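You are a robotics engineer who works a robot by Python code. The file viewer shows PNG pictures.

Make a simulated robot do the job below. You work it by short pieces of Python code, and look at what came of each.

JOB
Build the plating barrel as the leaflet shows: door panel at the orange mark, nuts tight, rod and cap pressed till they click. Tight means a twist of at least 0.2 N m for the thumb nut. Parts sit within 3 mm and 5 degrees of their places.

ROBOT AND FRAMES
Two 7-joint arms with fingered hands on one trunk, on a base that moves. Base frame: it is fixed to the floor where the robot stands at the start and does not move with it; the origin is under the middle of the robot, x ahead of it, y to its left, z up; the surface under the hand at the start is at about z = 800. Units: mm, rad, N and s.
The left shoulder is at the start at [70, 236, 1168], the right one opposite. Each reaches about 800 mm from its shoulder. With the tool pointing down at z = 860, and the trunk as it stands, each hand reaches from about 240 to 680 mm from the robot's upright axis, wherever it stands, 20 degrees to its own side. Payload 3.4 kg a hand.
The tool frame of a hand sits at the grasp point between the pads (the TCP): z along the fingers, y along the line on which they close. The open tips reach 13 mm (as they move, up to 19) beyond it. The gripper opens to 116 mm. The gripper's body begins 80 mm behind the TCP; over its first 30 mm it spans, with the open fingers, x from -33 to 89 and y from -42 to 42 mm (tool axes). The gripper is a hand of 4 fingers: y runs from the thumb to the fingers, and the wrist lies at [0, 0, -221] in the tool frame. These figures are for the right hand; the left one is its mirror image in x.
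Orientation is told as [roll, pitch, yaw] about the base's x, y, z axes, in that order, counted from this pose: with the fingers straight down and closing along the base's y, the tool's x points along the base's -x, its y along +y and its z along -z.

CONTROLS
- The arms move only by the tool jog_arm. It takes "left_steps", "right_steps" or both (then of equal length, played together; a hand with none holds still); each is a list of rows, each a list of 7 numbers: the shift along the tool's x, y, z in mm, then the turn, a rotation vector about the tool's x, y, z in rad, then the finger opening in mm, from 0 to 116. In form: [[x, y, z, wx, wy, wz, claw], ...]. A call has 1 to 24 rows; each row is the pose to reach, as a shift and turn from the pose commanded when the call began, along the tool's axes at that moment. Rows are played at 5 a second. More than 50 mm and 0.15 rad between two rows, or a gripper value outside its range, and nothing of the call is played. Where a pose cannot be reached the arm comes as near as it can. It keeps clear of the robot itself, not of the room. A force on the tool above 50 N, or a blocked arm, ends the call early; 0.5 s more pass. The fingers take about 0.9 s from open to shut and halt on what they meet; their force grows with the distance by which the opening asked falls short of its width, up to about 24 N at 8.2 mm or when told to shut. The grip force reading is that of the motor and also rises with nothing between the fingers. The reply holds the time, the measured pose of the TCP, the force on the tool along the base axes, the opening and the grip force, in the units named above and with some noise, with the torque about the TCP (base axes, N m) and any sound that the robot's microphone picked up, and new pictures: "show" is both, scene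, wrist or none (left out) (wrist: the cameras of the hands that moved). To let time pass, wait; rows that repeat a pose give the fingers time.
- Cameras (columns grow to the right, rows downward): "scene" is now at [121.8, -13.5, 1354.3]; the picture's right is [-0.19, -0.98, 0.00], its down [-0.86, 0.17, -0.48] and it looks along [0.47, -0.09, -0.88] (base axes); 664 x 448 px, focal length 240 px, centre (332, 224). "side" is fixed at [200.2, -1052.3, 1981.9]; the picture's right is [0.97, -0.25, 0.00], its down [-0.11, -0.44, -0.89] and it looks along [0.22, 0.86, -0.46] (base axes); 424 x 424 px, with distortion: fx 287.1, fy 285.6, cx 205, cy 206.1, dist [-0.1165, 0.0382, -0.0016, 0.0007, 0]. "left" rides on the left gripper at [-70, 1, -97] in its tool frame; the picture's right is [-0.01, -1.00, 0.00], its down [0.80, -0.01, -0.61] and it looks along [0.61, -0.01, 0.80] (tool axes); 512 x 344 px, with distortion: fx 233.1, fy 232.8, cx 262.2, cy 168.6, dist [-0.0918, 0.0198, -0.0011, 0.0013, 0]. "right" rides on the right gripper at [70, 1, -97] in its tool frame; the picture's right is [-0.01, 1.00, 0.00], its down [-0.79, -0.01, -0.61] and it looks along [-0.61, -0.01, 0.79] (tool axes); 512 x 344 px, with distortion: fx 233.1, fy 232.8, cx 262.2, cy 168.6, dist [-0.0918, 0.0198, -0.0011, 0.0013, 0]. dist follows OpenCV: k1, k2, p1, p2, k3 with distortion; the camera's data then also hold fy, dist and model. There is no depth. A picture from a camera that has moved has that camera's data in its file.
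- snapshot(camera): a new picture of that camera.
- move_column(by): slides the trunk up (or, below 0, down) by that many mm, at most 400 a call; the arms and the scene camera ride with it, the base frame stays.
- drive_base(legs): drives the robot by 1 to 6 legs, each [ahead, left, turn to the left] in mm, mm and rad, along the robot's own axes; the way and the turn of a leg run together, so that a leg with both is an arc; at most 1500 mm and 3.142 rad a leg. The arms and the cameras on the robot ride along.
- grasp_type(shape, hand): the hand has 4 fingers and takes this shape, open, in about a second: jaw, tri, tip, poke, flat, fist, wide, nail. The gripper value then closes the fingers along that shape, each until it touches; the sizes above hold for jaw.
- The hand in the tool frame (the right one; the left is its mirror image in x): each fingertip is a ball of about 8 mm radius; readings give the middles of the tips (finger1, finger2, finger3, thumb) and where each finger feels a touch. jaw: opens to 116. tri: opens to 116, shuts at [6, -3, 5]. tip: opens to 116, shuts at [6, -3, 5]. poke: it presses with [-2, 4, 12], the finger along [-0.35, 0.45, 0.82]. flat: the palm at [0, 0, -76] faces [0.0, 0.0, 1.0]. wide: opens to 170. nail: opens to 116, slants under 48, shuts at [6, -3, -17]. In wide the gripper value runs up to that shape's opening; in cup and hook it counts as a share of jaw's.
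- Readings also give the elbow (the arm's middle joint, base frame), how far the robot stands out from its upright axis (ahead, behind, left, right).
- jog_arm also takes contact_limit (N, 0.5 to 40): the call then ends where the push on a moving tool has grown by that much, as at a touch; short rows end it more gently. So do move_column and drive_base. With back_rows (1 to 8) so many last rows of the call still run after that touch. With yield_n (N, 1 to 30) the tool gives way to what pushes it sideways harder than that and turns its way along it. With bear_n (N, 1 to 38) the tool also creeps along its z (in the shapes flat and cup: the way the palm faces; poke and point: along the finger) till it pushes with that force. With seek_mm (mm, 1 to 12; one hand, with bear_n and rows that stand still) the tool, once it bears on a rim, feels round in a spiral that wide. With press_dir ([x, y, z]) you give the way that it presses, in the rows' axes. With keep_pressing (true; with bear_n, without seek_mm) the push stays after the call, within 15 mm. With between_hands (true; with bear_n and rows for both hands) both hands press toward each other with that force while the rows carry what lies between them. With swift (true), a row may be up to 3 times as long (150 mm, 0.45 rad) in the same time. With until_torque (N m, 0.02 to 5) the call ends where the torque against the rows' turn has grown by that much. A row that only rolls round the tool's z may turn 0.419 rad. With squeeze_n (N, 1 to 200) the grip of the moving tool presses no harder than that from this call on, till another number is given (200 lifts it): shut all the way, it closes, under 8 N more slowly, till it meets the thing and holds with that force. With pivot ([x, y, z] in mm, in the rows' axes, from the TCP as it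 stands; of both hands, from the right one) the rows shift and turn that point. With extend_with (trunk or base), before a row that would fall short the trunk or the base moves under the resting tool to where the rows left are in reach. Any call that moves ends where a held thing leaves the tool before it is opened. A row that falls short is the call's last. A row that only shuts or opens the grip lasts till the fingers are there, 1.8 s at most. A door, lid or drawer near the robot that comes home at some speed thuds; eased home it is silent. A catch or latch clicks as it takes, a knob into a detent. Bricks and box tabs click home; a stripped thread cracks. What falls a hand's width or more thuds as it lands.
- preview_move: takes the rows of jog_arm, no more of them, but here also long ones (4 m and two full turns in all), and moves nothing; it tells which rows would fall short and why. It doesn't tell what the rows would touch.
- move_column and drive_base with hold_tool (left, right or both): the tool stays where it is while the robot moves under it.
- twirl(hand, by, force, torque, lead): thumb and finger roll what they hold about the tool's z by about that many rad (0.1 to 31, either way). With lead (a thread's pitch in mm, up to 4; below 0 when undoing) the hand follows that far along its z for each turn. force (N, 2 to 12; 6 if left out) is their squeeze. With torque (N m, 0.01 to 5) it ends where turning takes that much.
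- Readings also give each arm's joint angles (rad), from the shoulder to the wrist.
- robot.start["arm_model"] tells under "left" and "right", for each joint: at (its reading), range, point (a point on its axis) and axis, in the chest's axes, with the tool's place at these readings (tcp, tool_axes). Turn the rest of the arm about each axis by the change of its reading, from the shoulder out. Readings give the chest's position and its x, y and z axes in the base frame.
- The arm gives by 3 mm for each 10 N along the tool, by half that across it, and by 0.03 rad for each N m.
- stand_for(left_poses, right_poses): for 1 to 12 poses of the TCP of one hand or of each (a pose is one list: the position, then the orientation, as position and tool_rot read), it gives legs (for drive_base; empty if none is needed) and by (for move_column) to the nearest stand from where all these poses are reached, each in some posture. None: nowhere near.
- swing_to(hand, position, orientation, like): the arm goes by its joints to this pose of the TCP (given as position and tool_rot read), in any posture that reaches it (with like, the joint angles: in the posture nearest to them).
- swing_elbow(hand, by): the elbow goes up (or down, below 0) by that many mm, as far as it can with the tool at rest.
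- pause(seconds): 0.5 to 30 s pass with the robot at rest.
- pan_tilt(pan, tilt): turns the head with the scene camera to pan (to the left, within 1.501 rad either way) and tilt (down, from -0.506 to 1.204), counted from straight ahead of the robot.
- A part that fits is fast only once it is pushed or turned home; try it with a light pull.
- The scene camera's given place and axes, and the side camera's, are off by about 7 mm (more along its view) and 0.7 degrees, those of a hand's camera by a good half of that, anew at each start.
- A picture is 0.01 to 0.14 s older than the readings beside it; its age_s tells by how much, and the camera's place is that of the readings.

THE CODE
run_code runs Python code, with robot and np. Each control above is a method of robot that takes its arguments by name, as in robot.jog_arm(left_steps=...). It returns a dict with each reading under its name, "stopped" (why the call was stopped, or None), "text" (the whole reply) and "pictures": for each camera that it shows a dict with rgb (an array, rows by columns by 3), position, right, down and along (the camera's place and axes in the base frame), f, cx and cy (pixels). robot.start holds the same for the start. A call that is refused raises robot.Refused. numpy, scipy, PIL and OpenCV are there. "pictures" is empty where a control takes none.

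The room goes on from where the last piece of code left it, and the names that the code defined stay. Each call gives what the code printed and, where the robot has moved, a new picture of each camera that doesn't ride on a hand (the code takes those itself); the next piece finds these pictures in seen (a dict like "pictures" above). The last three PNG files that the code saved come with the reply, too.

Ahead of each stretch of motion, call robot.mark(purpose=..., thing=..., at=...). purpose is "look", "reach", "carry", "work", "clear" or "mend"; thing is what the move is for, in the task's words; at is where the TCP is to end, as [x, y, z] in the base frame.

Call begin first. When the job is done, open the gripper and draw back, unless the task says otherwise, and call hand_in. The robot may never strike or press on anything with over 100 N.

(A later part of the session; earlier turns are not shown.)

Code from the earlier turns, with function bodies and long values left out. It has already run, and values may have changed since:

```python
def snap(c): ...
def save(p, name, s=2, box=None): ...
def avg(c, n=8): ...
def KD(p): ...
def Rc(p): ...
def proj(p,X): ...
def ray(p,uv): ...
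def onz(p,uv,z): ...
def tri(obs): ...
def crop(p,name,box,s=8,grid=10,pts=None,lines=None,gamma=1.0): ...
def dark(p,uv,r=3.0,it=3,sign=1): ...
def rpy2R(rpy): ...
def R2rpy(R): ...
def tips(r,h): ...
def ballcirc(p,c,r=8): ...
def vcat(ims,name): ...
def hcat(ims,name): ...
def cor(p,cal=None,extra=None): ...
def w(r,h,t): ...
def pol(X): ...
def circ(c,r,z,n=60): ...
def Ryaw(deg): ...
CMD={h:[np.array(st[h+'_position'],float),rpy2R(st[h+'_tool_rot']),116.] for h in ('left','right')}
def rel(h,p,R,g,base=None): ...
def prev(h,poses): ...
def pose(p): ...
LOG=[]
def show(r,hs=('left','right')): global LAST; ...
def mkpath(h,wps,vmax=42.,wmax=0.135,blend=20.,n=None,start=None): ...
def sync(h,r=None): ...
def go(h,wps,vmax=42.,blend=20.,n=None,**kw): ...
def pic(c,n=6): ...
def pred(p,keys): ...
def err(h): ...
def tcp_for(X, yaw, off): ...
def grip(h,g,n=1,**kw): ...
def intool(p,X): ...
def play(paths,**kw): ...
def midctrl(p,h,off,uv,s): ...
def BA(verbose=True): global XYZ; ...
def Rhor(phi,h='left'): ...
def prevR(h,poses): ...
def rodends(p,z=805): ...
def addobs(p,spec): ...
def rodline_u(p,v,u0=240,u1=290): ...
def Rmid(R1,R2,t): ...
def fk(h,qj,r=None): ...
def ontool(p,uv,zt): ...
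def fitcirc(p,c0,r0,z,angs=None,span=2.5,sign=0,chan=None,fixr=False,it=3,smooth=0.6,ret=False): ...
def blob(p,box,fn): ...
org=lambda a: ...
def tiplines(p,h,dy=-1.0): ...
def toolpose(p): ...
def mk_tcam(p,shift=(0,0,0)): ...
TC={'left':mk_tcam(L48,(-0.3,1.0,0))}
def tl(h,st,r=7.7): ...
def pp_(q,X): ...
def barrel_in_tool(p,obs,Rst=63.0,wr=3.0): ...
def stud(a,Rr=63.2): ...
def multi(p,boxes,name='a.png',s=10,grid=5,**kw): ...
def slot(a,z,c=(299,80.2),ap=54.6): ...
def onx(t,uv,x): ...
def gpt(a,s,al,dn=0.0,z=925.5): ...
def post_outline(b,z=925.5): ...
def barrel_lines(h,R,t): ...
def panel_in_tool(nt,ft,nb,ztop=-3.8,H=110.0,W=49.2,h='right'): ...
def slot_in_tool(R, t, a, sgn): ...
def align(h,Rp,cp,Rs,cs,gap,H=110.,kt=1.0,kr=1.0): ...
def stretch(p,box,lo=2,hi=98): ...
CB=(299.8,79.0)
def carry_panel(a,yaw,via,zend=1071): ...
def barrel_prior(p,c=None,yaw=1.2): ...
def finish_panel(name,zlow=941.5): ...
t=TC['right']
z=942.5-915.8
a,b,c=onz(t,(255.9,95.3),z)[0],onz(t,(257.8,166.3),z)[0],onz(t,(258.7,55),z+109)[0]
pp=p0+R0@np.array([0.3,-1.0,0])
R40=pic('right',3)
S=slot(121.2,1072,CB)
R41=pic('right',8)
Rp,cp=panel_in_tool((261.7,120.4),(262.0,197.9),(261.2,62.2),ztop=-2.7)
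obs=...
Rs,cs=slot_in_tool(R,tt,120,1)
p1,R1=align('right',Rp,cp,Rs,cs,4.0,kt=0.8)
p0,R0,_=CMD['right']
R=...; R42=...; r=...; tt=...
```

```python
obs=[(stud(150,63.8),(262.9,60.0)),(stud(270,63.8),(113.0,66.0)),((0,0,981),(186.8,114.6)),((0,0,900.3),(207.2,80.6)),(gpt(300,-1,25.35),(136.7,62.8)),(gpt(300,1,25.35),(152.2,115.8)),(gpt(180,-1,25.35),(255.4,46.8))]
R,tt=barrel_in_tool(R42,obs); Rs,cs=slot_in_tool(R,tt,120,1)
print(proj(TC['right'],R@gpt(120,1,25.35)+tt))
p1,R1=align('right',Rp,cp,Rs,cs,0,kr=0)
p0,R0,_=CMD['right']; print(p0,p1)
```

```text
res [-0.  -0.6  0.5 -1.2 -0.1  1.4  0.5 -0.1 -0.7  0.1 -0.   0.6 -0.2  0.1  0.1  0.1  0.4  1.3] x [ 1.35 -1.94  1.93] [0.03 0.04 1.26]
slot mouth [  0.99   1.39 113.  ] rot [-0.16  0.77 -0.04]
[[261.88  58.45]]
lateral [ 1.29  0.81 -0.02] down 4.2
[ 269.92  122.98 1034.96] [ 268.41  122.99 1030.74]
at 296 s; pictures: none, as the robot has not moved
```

```python
p0,R0,_=CMD['right']; pp=p0+R0@np.array([1.15,0.85,0])
r=play({'right':[(pp+[0,0,-dz],R0,0) for dz in(0.5,1.5,3,5,7,10,14)]},contact_limit=2.5)
R43=None
if r['stopped'] is None and r['right_ft_force'][2]<1.5:
    r,R43=finish_panel('fourth white panel',941)
if R43 is not None:
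    crop(R43,'b.png',(125,20,305,190),s=5,grid=10)
else:
    R43b=pic('right',8); crop(stretch(R43b,(240,40,275,80),1,93),'b.png',(240,40,275,80),s=22,grid=5)
```

```text
t 298.1 stopped: None
  right pos [268.7, 123.2, 1023.1] rpy [-0.11 -0.74 31.23] F [-0.4, -0.1, -0.5] T [0.0, 0.02, 0.0] w 0.1 gf 16.1 
    tips [[18.8, 8.1, 3.8], [-19.6, 6.7, 3.3], [-18.4, -7.0, 3.9], [18.4, -6.1, 4.4]] 
    q [1.749, -0.162, -1.81, 1.782, -1.466, 1.272, 2.934] elb [330.9, -163.4, 1329.6]
  + right_touch : [[19.3, 3.1, 3.8], [-18.6, 1.9, 4.8], [-19.5, -1.9, 3.7], [18.9, -1.4, 3.6]]
  + right joints allow a turn about the tool's z of : [0.0, -5.934]
t 301.8 stopped: None
  right pos [268.6, 124.7, 943.1] rpy [-0.11 -0.74 31.23] F [1.8, 1.8, 1.5] T [-0.01, -0.02, 0.03] w 0.1 gf 15.8 
    tips [[18.8, 8.1, 3.8], [-19.6, 6.7, 3.3], [-18.4, -7.0, 3.9], [18.4, -6.1, 4.4]] 
    q [1.618, -0.227, -1.984, 1.7, -1.597, 1.141, 2.951] elb [331.8, -148.3, 1292.3]
  + right_touch : [[19.1, 2.5, 4.0], [-19.2, 2.5, 4.3], [-19.0, -2.6, 3.3], [19.4, -1.3, 3.8]]
  + right joints allow a turn about the tool's z of : [0.0, -5.934]
t 303.9 stopped: None
  right pos [270.3, 125.9, 999.4] rpy [ 0.   -0.86 31.23] F [0.0, -0.8, 0.5] T [0.0, -0.01, 0.01] w 15.3 gf 0.0 
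    tips [[18.9, 16.0, 4.9], [-18.6, 16.1, 4.6], [-19.7, -16.1, 3.8], [19.0, -16.7, 4.9]] 
    q [1.71, -0.182, -1.859, 1.759, -1.506, 1.236, 2.937] elb [333.6, -158.8, 1318.6]
  + right joints allow a turn about the tool's z of : [0.0, -5.934]
at 304 s; pictures: scene, side, b.png
```

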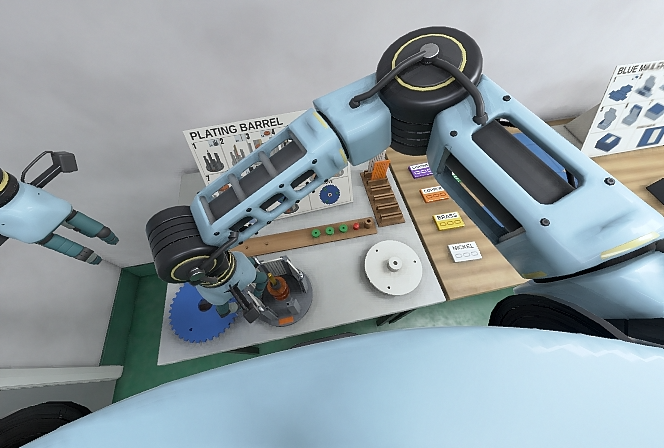

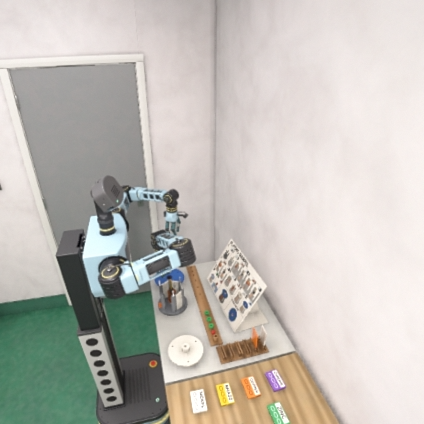

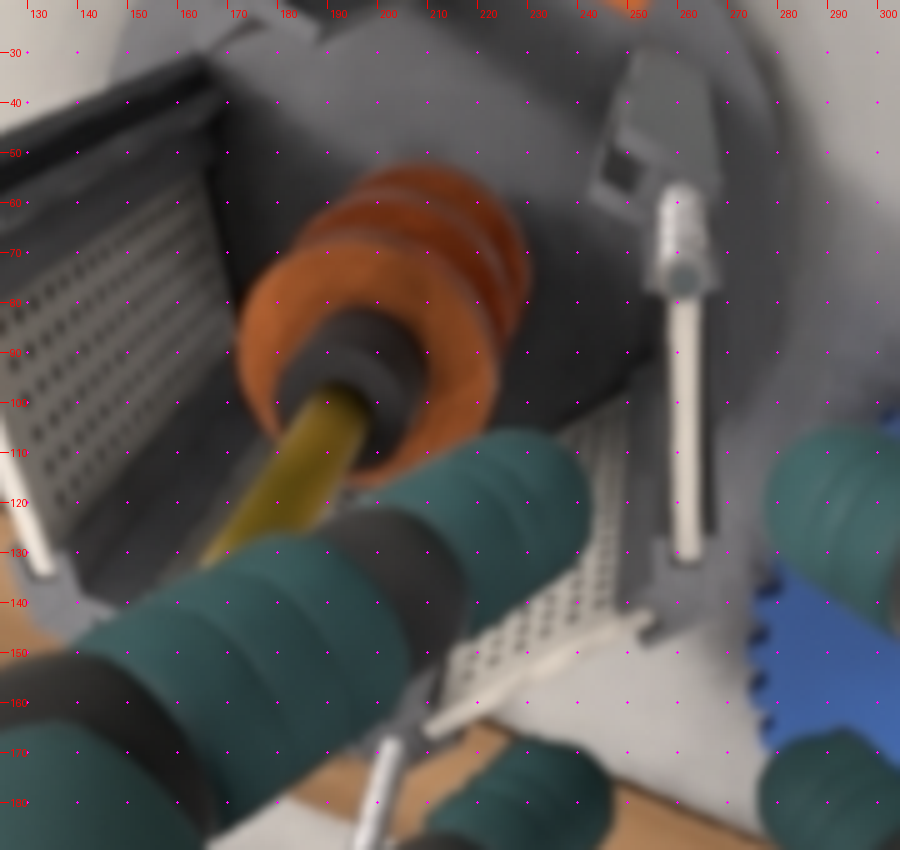

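```python
robot.mark(purpose='reach',thing='fifth white panel',at=[661,-286,913])
r=go('right',[((282,112,1025),33,16),((450,-110,1022),62,16),((618,-286,985),90,15)],vmax=45,blend=35)
pb=np.array(r['right_position']); lb=np.array(r['left_position']); print(r['robot x, y, heading'])
r=robot.drive_base(legs=[[38,0,0]]); LAST=r; LOG.append(r)
print(r['stopped'],r['robot x, y, heading'],r['right_position'],r['left_position'],r['right_tool_rot'])
```

```text
t 307.3 stopped: None
  right pos [617.8, -287.4, 985.8] rpy [ 0.11  0.11 90.01] F [-0.8, -0.7, -0.8] T [0.0, 0.02, 0.0] w 15.4 gf 0.1 
    tips [[18.9, 16.0, 4.9], [-18.6, 16.1, 4.6], [-19.7, -16.1, 3.8], [19.0, -16.7, 4.9]] 
    q [1.541, 0.497, -1.866, 0.801, -1.372, 1.33, 0.286] elb [324.1, -342.4, 1278.5]
  + right joints allow a turn about the tool's z of : [2.793, -3.142]
  cmd [ 618. -286.  985.] [ 0.  0. 90.] err [-0.2 -1.4  0.8] [-0.11  0.11  0.01]
[-1.8, -0.5, -0.001]
None [38.9, 0.3, -0.004] [654.0, -286.0, 986.7] [399.4, 335.7, 1109.5] [-0.002, 0.001, 1.567]
at 309 s; pictures: scene, side
```

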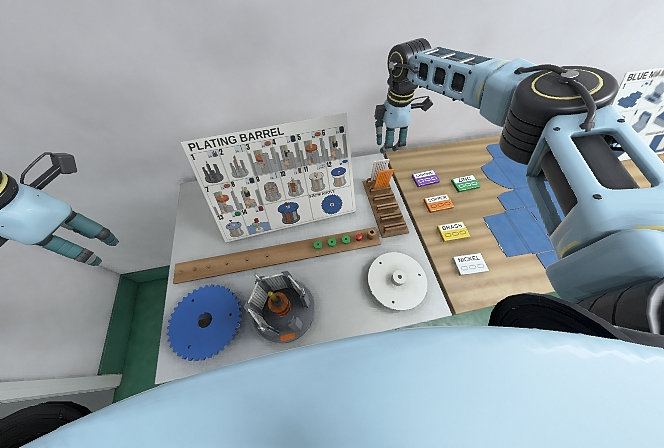

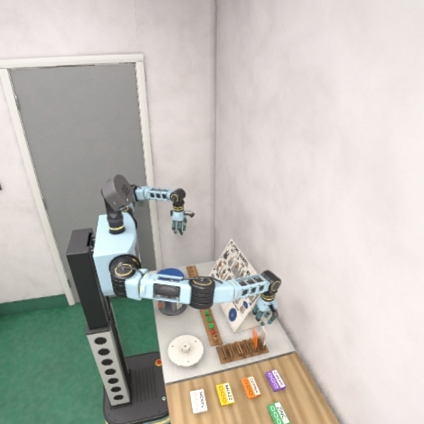

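```python
sync('right',r); sync('left',r); print(CMD['right'][0],CMD['right'][2],CMD['left'][0],CMD['left'][2])
CMD['right'][2]=15; CMD['left'][2]=25
print(prevR('right',[((661,-286,943),90),((661,-286,912),90),((655,-286,1030),90)]))
r=go('right',[((660,-286,965),90,14),((661,-286,943),90,14)],vmax=24,blend=10)
R44=pic('right',6)
crop(R44,'a.png',(190,20,370,200),s=6,grid=10,gamma=1.3)
```

```text
[ 654.  -286.   986.7] 15.0 [ 399.4  335.7 1109.5] 25.0
every row is in reach
right fingertips at the last pose, as now bent (base frame): [[641.0, -304.0, 1024.0], [640.0, -266.0, 1024.0], [672.0, -266.0, 1025.0], [673.0, -304.0, 1024.0]]
t 310.2 stopped: None
  right pos [662.9, -285.6, 941.4] rpy [ 0.11  0.06 89.9 ] F [0.2, -0.2, 0.2] T [-0.02, 0.0, 0.02] w 13.5 gf 0.1 
    tips [[18.9, 14.7, 4.9], [-19.1, 15.1, 5.0], [-18.7, -14.9, 4.4], [18.6, -15.1, 4.9]] 
    q [1.431, 0.384, -1.854, 0.586, -1.361, 1.278, 0.192] elb [368.1, -313.3, 1244.1]
  + right joints allow a turn about the tool's z of : [2.793, -3.142]
  cmd [ 661. -286.  943.] [ 0.  0. 90.] err [ 1.9  0.4 -1.6] [-0.06  0.11 -0.1 ]
at 310 s; pictures: scene, side, a.png
```

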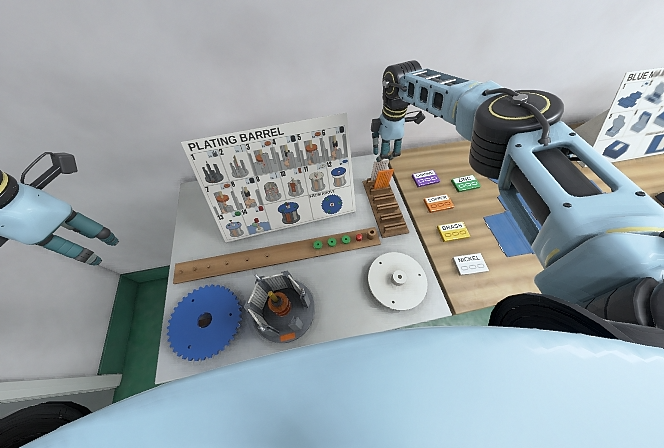

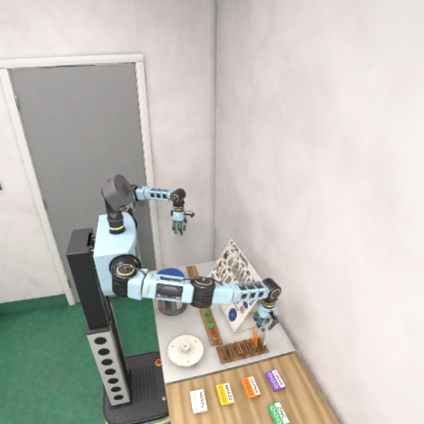

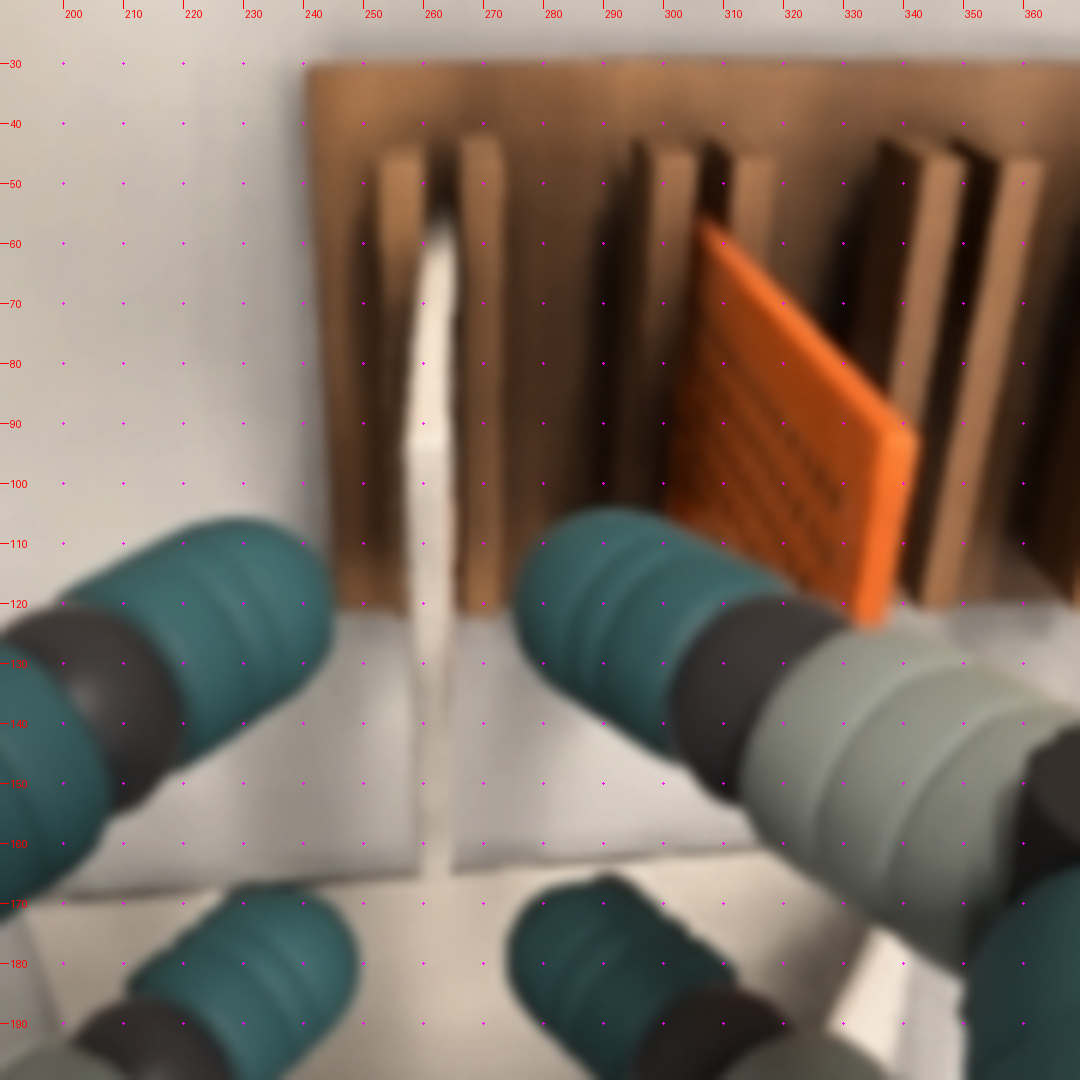

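```python
t=TC['right']; z=941.8-915.8
print(onz(t,(260.8,94.2),z).round(2),onz(t,(262.8,54.5),z+109).round(2))
p0,R0,_=CMD['right']
pp=p0+R0@np.array([0.8,1.2,0])
r=play({'right':[(np.r_[pp[:2],z],R0,g) for z,g in((936,13),(926,13),(917,13),(913,13))]+[(np.r_[pp[:2],913],R0,0)]*2},squeeze_n=16)
ZT=r['right_position'][2]-915.8
tc=r.get('right_touch')
S=slot(241.2,1072,CB)
print(prevR('right',[((658,-286,1040),90),((480,-170,1080),115),(S,151.2),(slot(241.2,941,CB),151.2)]))
if tc and all(x is not None for x in tc):
    robot.mark(purpose='carry',thing='fifth white panel',at=[round(S[0]),round(S[1]),942])
    p0=CMD['right'][0]
    r=carry_panel(240,151.2,[((p0[0]-3,p0[1],1052),90,0),((480,-190,1078),112,0),((S[0]+18,S[1]-22,1082),148,0)],zend=1072)
    R45=pic('right',8)
    R,tt=barrel_prior(R45)
    crop(R45,'a.png',(125,0,285,130),s=9,grid=10,lines=barrel_lines('right',R,tt))
    multi(R45,[(245,30,275,75),(245,105,275,135),(245,185,275,210)],name='b.png',s=16)
    for nm,X in[('rod',(0,0,981)),('disc',(0,0,900.3)),('stA',stud(30,63.8)),('stC',stud(270,63.8)),('g60-',gpt(60,-1,25.35)),('g60+',gpt(60,1,25.35)),('g300-',gpt(300,-1,25.35))]: print(nm,proj(TC['right'],R@np.array(X,float)+tt).round(1))
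```

```text
[[25.68  0.2  26.  ]] [[ 25.27   2.36 135.  ]]
t 313.5 stopped: None
  right pos [660.5, -287.0, 912.7] rpy [ 0.11  0.06 89.9 ] F [-0.8, 0.0, -1.1] T [-0.01, 0.02, 0.03] w 0.8 gf 16.7 
    tips [[19.1, 6.7, 4.1], [-19.4, 6.1, 4.9], [-19.5, -7.6, 3.6], [19.3, -7.1, 4.6]] 
    q [1.361, 0.326, -1.845, 0.468, -1.354, 1.239, 0.136] elb [368.5, -296.1, 1226.9]
  + left_mean force : [0.06, -0.01, 0.18]
  + right_mean force : [-0.42, -0.11, 0.14]
  + right_touch : [[18.8, 1.6, 3.8], [-18.3, 0.2, 5.3], [-19.8, -2.8, 3.5], [18.9, -1.9, 3.7]]
  + right joints allow a turn about the tool's z of : [2.793, -3.142]
every row is in reach
right fingertips at the last pose, as now bent (base frame): [[288.0, 16.0, 936.0], [255.0, 35.0, 935.0], [262.0, 47.0, 936.0], [295.0, 28.0, 936.0]]
t 319.3 stopped: None
  right pos [273.8, 31.8, 1070.6] rpy [  0.    -0.29 151.03] F [-0.3, 0.1, -0.4] T [0.0, -0.01, 0.02] w 1.2 gf 16.0 
    tips [[19.1, 6.7, 4.1], [-19.3, 6.5, 4.1], [-18.9, -7.1, 3.9], [19.3, -7.1, 4.6]] 
    q [1.812, 0.159, -1.703, 2.206, -1.431, 1.353, 0.949] elb [373.2, -249.6, 1354.5]
  + right_touch : [[18.4, 1.2, 3.6], [-18.0, 1.5, 4.8], [-19.5, -3.4, 4.5], [19.0, -2.0, 3.8]]
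  + right joints allow a turn about the tool's z of : [2.094, -3.84]
rod [[196.3  98.4]]
disc [[212.4  72.2]]
stA [[132.5  55.9]]
stC [[261.7  50.7]]
g60- [[150.4  55.3]]
g60+ [[162.9 103.8]]
g300- [[255.1  41. ]]
at 319 s; pictures: scene, side, a.png, b.png
```

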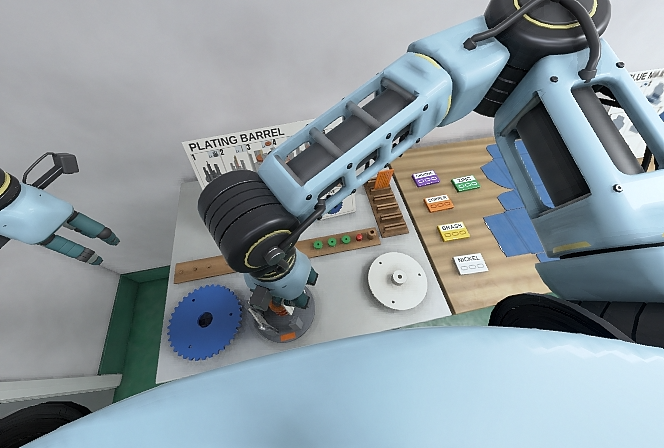

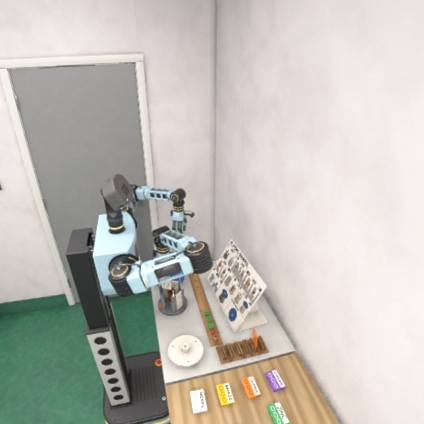

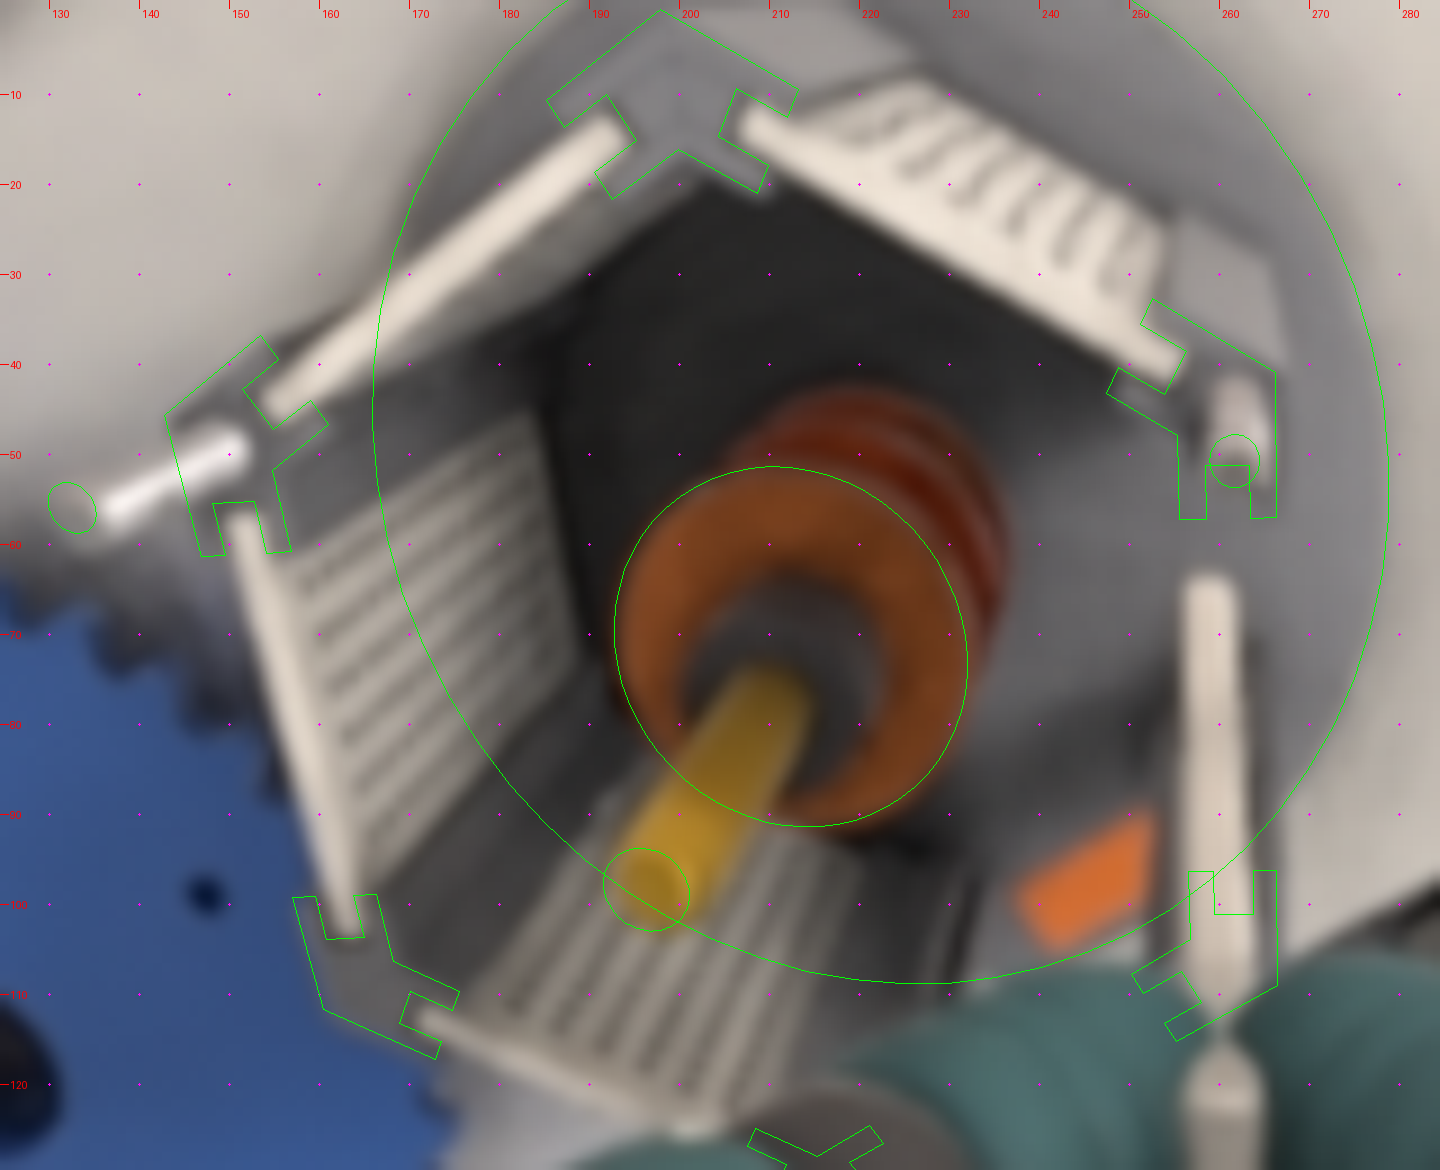

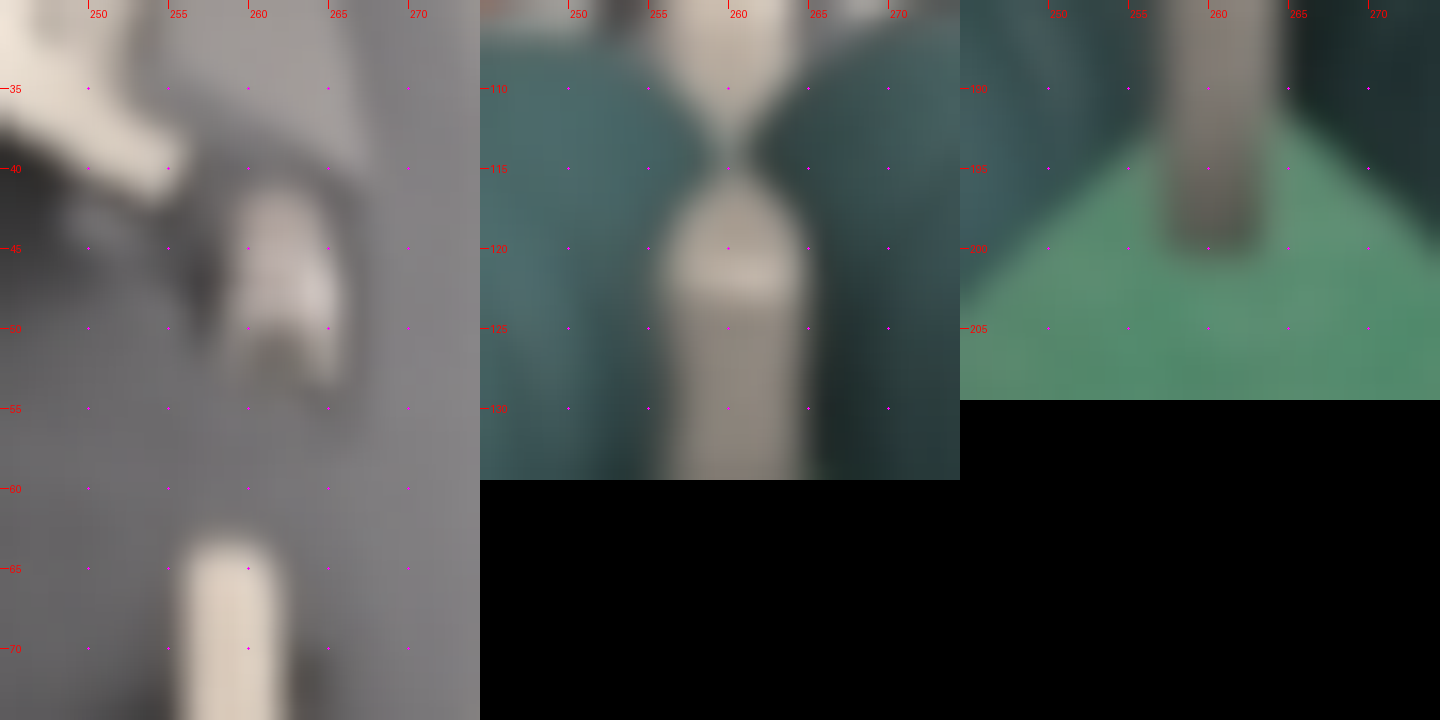

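```python
Rp,cp=panel_in_tool((260.4,122.9),(260.4,200.6),(259.0,63.3),ztop=-3.1)
obs=[(stud(270,63.8),(262.0,51.3)),(stud(30,63.8),(133.6,56.6)),((0,0,981),(196.8,98.2)),((0,0,900.3),(212.8,72.3)),(gpt(60,-1,25.35),(151.0,55.6)),(gpt(60,1,25.35),(163.0,104.0)),(gpt(300,-1,25.35),(255.6,41.1))]
R,tt=barrel_in_tool(R45,obs); Rs,cs=slot_in_tool(R,tt,240,1)
p1,R1=align('right',Rp,cp,Rs,cs,4.0,kt=0.8)
p0,R0,_=CMD['right']; print(p0,p1,np.degrees(R2rpy(R1)))
if np.linalg.norm((p1-p0)[:2])<5:
    r=play({'right':[(np.r_[p1[:2],z],R1,0) for z in(p0[2]-3,p0[2]-12,p0[2]-24,p1[2]+3,p1[2])]})
    R46=pic('right',8)
    R,tt=barrel_prior(R46)
    crop(R46,'a.png',(95,0,285,150),s=7,grid=10,lines=barrel_lines('right',R,tt))
    crop(stretch(R46,(240,40,275,80),1,93),'b.png',(240,40,275,80),s=22,grid=5)
    for nm,X in[('rod',(0,0,981)),('disc',(0,0,900.3)),('stA',stud(30,63.8)),('stC',stud(270,63.8)),('g60-',gpt(60,-1,25.35)),('g60+',gpt(60,1,25.35)),('g300-',gpt(300,-1,25.35))]: print(nm,proj(TC['right'],R@np.array(X,float)+tt).round(1))
```

```text
panel res [-0.1 -0.2  0.1  0.3  0.  -0.   0.5  0.1  0.4  0.5] top [-1.85 -0.47 -2.6 ] rot [0.51 0.46 0.82] foot [ -0.96  -1.44 107.39]
res [ 0.3 -0.5 -0.8 -0.7  0.2  0.8  0.   0.3 -0.1  0.   0.7 -0.1 -0.2  0.4  0.   0.   0.4  1.2] x [1.12 1.3  1.77] [0.01 0.   1.21]
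slot mouth [  0.47   1.09 146.88] rot [ 0.    0.28 -0.18]
lateral [ 1.24  2.53 -0.01] down 35.5
[ 273.5    31.15 1072.  ] [ 274.32   29.5  1036.52] [  0.51  -0.19 152.19]
t 320.7 stopped: None
  right pos [276.1, 30.9, 1036.1] rpy [  0.63  -0.17 152.23] F [0.3, -2.2, 0.8] T [0.03, 0.03, 0.0] w 1.2 gf 15.9 
    tips [[19.1, 6.7, 4.1], [-19.3, 6.5, 4.1], [-18.9, -7.1, 3.9], [19.3, -7.1, 4.6]] 
    q [1.761, 0.136, -1.794, 2.19, -1.52, 1.306, 0.939] elb [379.3, -246.1, 1338.4]
  + right_touch : [[19.2, 2.3, 3.6], [-19.3, 0.8, 3.1], [-18.5, -3.0, 3.9], [18.0, -2.1, 4.1]]
  + right joints allow a turn about the tool's z of : [2.094, -3.84]
rod [[185.4 118.2]]
disc [[205.5  83.4]]
stA [[111.4  67.1]]
stC [[262.1  63.9]]
g60- [[134.4  64.8]]
g60+ [[149.4 118.3]]
g300- [[254.2  50.8]]
at 321 s; pictures: scene, side, a.png, b.png
```

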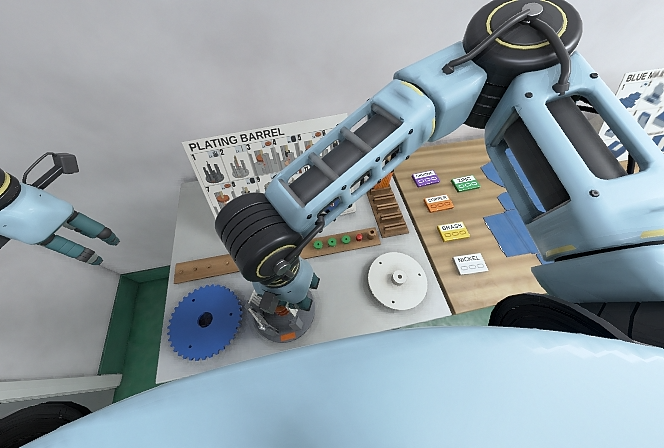

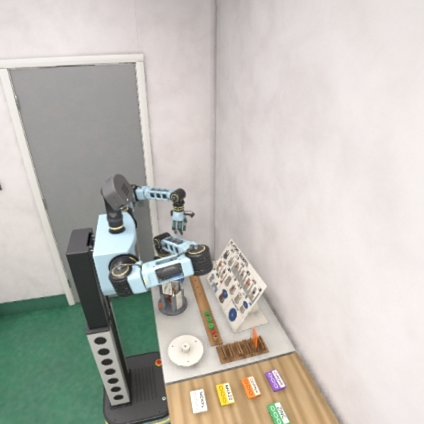

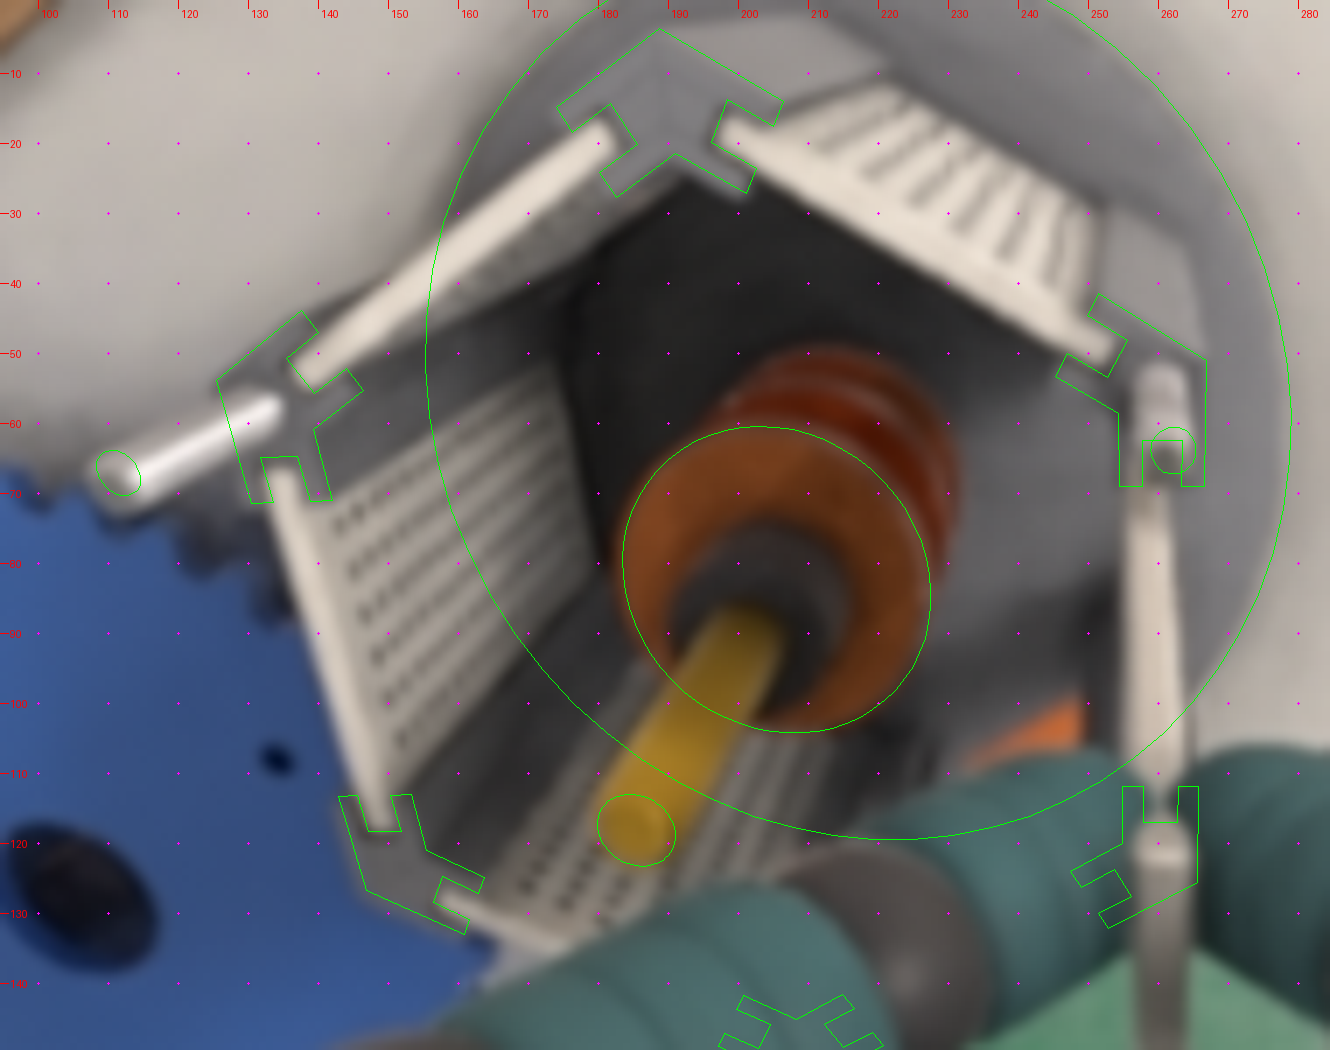

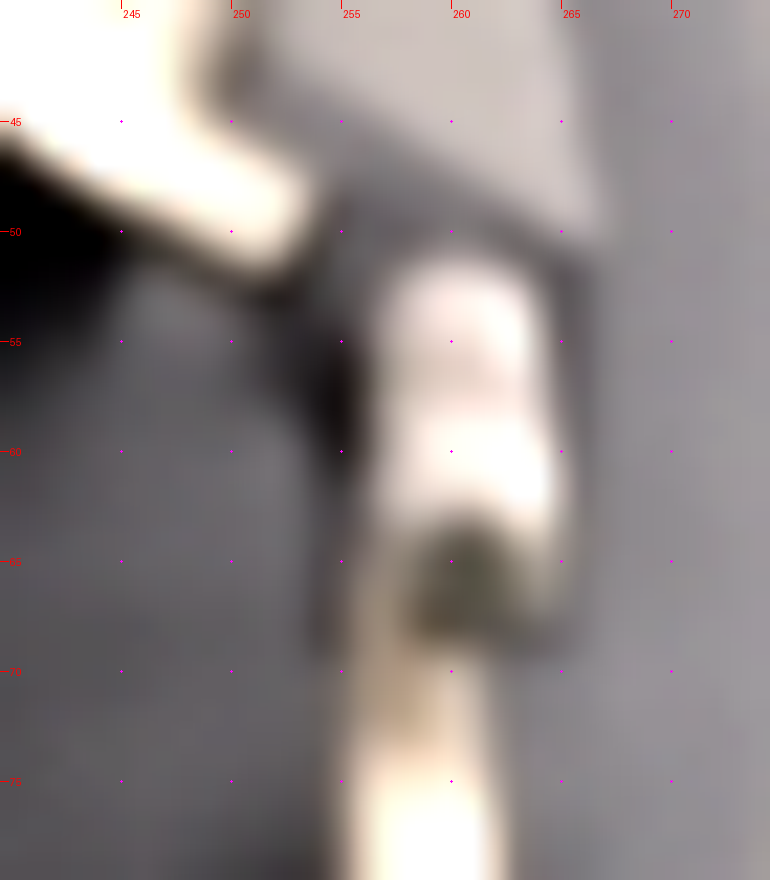

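```python
obs=[(stud(270,63.8),(260.8,64.8)),(stud(30,63.8),(110.7,67.8)),((0,0,981),(184.8,118.0)),((0,0,900.3),(204.9,83.7)),(gpt(60,-1,25.35),(134.2,65.2)),(gpt(60,1,25.35),(149.0,118.6)),(gpt(300,-1,25.35),(253.6,51.2)),(gpt(240,1,19.9),(259.9,69.5))]
R,tt=barrel_in_tool(R46,obs); Rs,cs=slot_in_tool(R,tt,240,1)
p1,R1=align('right',Rp,cp,Rs,cs,0,kr=0)
p0,R0,_=CMD['right']; pp=p0+R0@np.array([-0.8,0.95,0])
r=play({'right':[(pp+[0,0,-dz],R0,0) for dz in(0,1,2.5,4.5,7,10,14)]},contact_limit=2.5)
R47=pic('right',6)
crop(R47,'a.png',(225,30,295,130),s=10,grid=10)
```

```text
res [ 0.7 -0.8  0.5 -0.4 -0.4  1.2  0.2  0.2 -0.5 -0.   0.  -0.1 -0.4  0.3 -0.2 -0.1 -0.1  0.2  0.4  1.1] x [1.03 0.23 1.67] [-0.05  0.08  1.19]
slot mouth [ -2.5  -0.9 112.2] rot [0.55 0.12 1.05]
lateral [-1.55  0.59  0.01] down 4.8
t 322.5 stopped: None
  right pos [273.4, 28.7, 1022.5] rpy [  0.63  -0.17 152.23] F [-0.5, -0.3, -0.1] T [0.02, -0.01, -0.01] w 1.1 gf 15.7 
    tips [[19.1, 6.7, 4.1], [-19.3, 6.5, 4.1], [-18.9, -7.1, 3.9], [19.3, -7.1, 4.6]] 
    q [1.74, 0.127, -1.833, 2.192, -1.566, 1.281, 0.955] elb [382.0, -243.5, 1334.0]
  + right_touch : [[18.3, 1.7, 4.2], [-18.9, 1.6, 4.4], [-18.4, -3.0, 4.5], [19.0, -1.7, 3.9]]
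  + right joints allow a turn about the tool's z of : [2.094, -3.84]
at 322 s; pictures: scene, side, a.png
```

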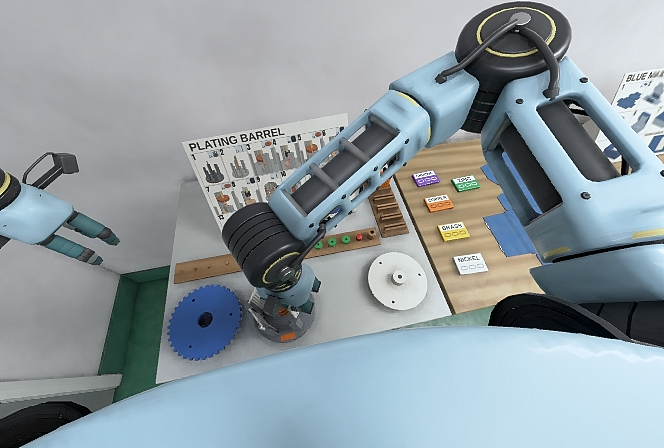

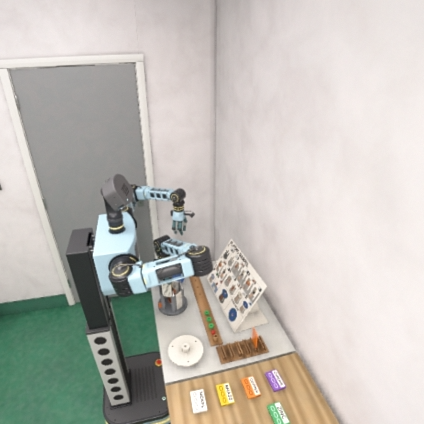

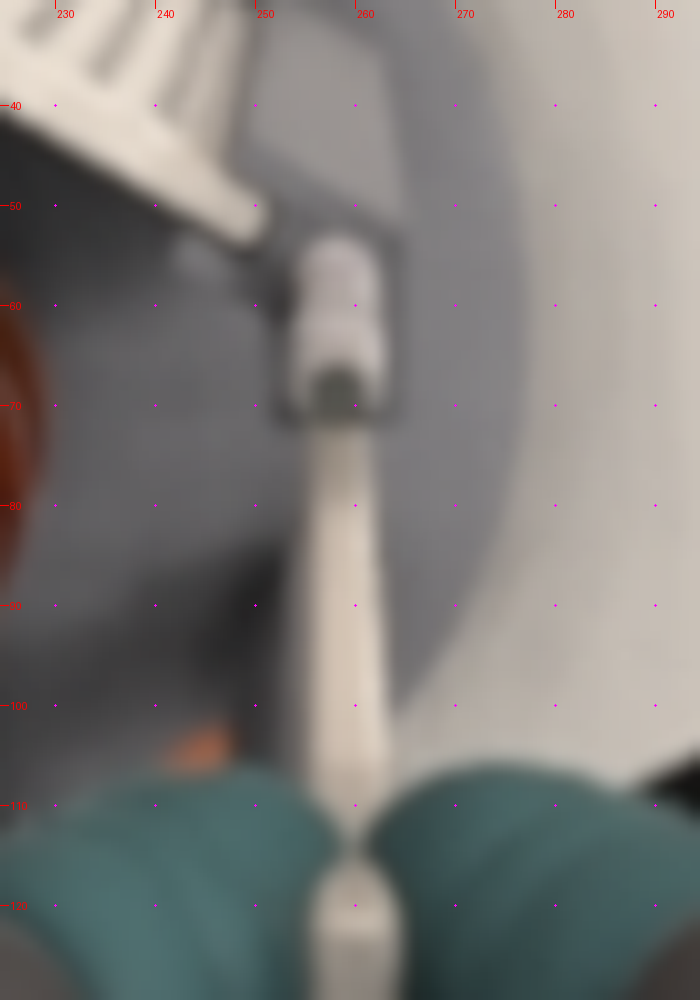

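```python
r,R48=finish_panel('fifth white panel',941)
if R48 is not None:
    crop(R48,'b.png',(125,20,305,190),s=5,grid=10)
    robot.mark(purpose='reach',thing='orange door panel',at=[623,-286,912])
    r=go('right',[((300,-5,1015),146,16),((480,-200,1010),110,18),((612,-282,990),90,20),((621.5,-286.3,943),90,20)],vmax=45,blend=35)
    R49=pic('right',6)
    crop(R49,'a.png',(190,20,370,200),s=6,grid=10,gamma=1.1)
```

```text
t 326.3 stopped: None
  right pos [274.3, 29.8, 939.4] rpy [  0.63  -0.17 152.23] F [1.1, 0.4, 0.6] T [0.04, 0.03, -0.02] w 1.1 gf 15.6 
    tips [[19.1, 6.7, 4.1], [-19.3, 6.5, 4.1], [-18.9, -7.1, 3.9], [19.3, -7.1, 4.6]] 
    q [1.611, 0.052, -2.037, 2.096, -1.772, 1.154, 0.99] elb [382.7, -225.7, 1291.6]
  + right_touch : [[18.2, 2.1, 4.1], [-18.6, 1.5, 4.0], [-19.2, -2.9, 3.5], [18.8, -2.3, 4.1]]
  + right joints allow a turn about the tool's z of : [2.094, -4.014]
t 328.5 stopped: None
  right pos [275.0, 28.6, 999.7] rpy [  0.52  -0.23 152.29] F [-0.1, -0.4, -0.2] T [0.02, 0.01, -0.02] w 16.2 gf 0.1 
    tips [[19.2, 16.9, 3.8], [-19.4, 15.6, 5.0], [-19.2, -15.9, 5.0], [18.8, -15.6, 4.0]] 
    q [1.709, 0.112, -1.895, 2.176, -1.628, 1.241, 0.963] elb [383.3, -237.5, 1320.7]
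  + right joints allow a turn about the tool's z of : [2.094, -3.84]
t 332.3 stopped: None
  right pos [622.8, -285.6, 941.8] rpy [ 0.06  0.   90.13] F [0.0, -0.2, 0.0] T [0.03, -0.03, 0.03] w 19.8 gf 0.0 
    tips [[19.1, 18.4, 5.3], [-18.9, 17.2, 5.1], [-18.7, -18.3, 4.8], [18.8, -17.9, 4.4]] 
    q [1.546, 0.604, -1.99, 1.04, -1.36, 1.19, 0.398] elb [345.1, -373.3, 1272.1]
  + right joints allow a turn about the tool's z of : [2.618, -3.316]
  cmd [ 621.5 -286.3  943. ] [ 0.  0. 90.] err [ 1.3  0.7 -1.2] [-0.    0.06  0.13]
at 332 s; pictures: scene, side, b.png, a.png
```

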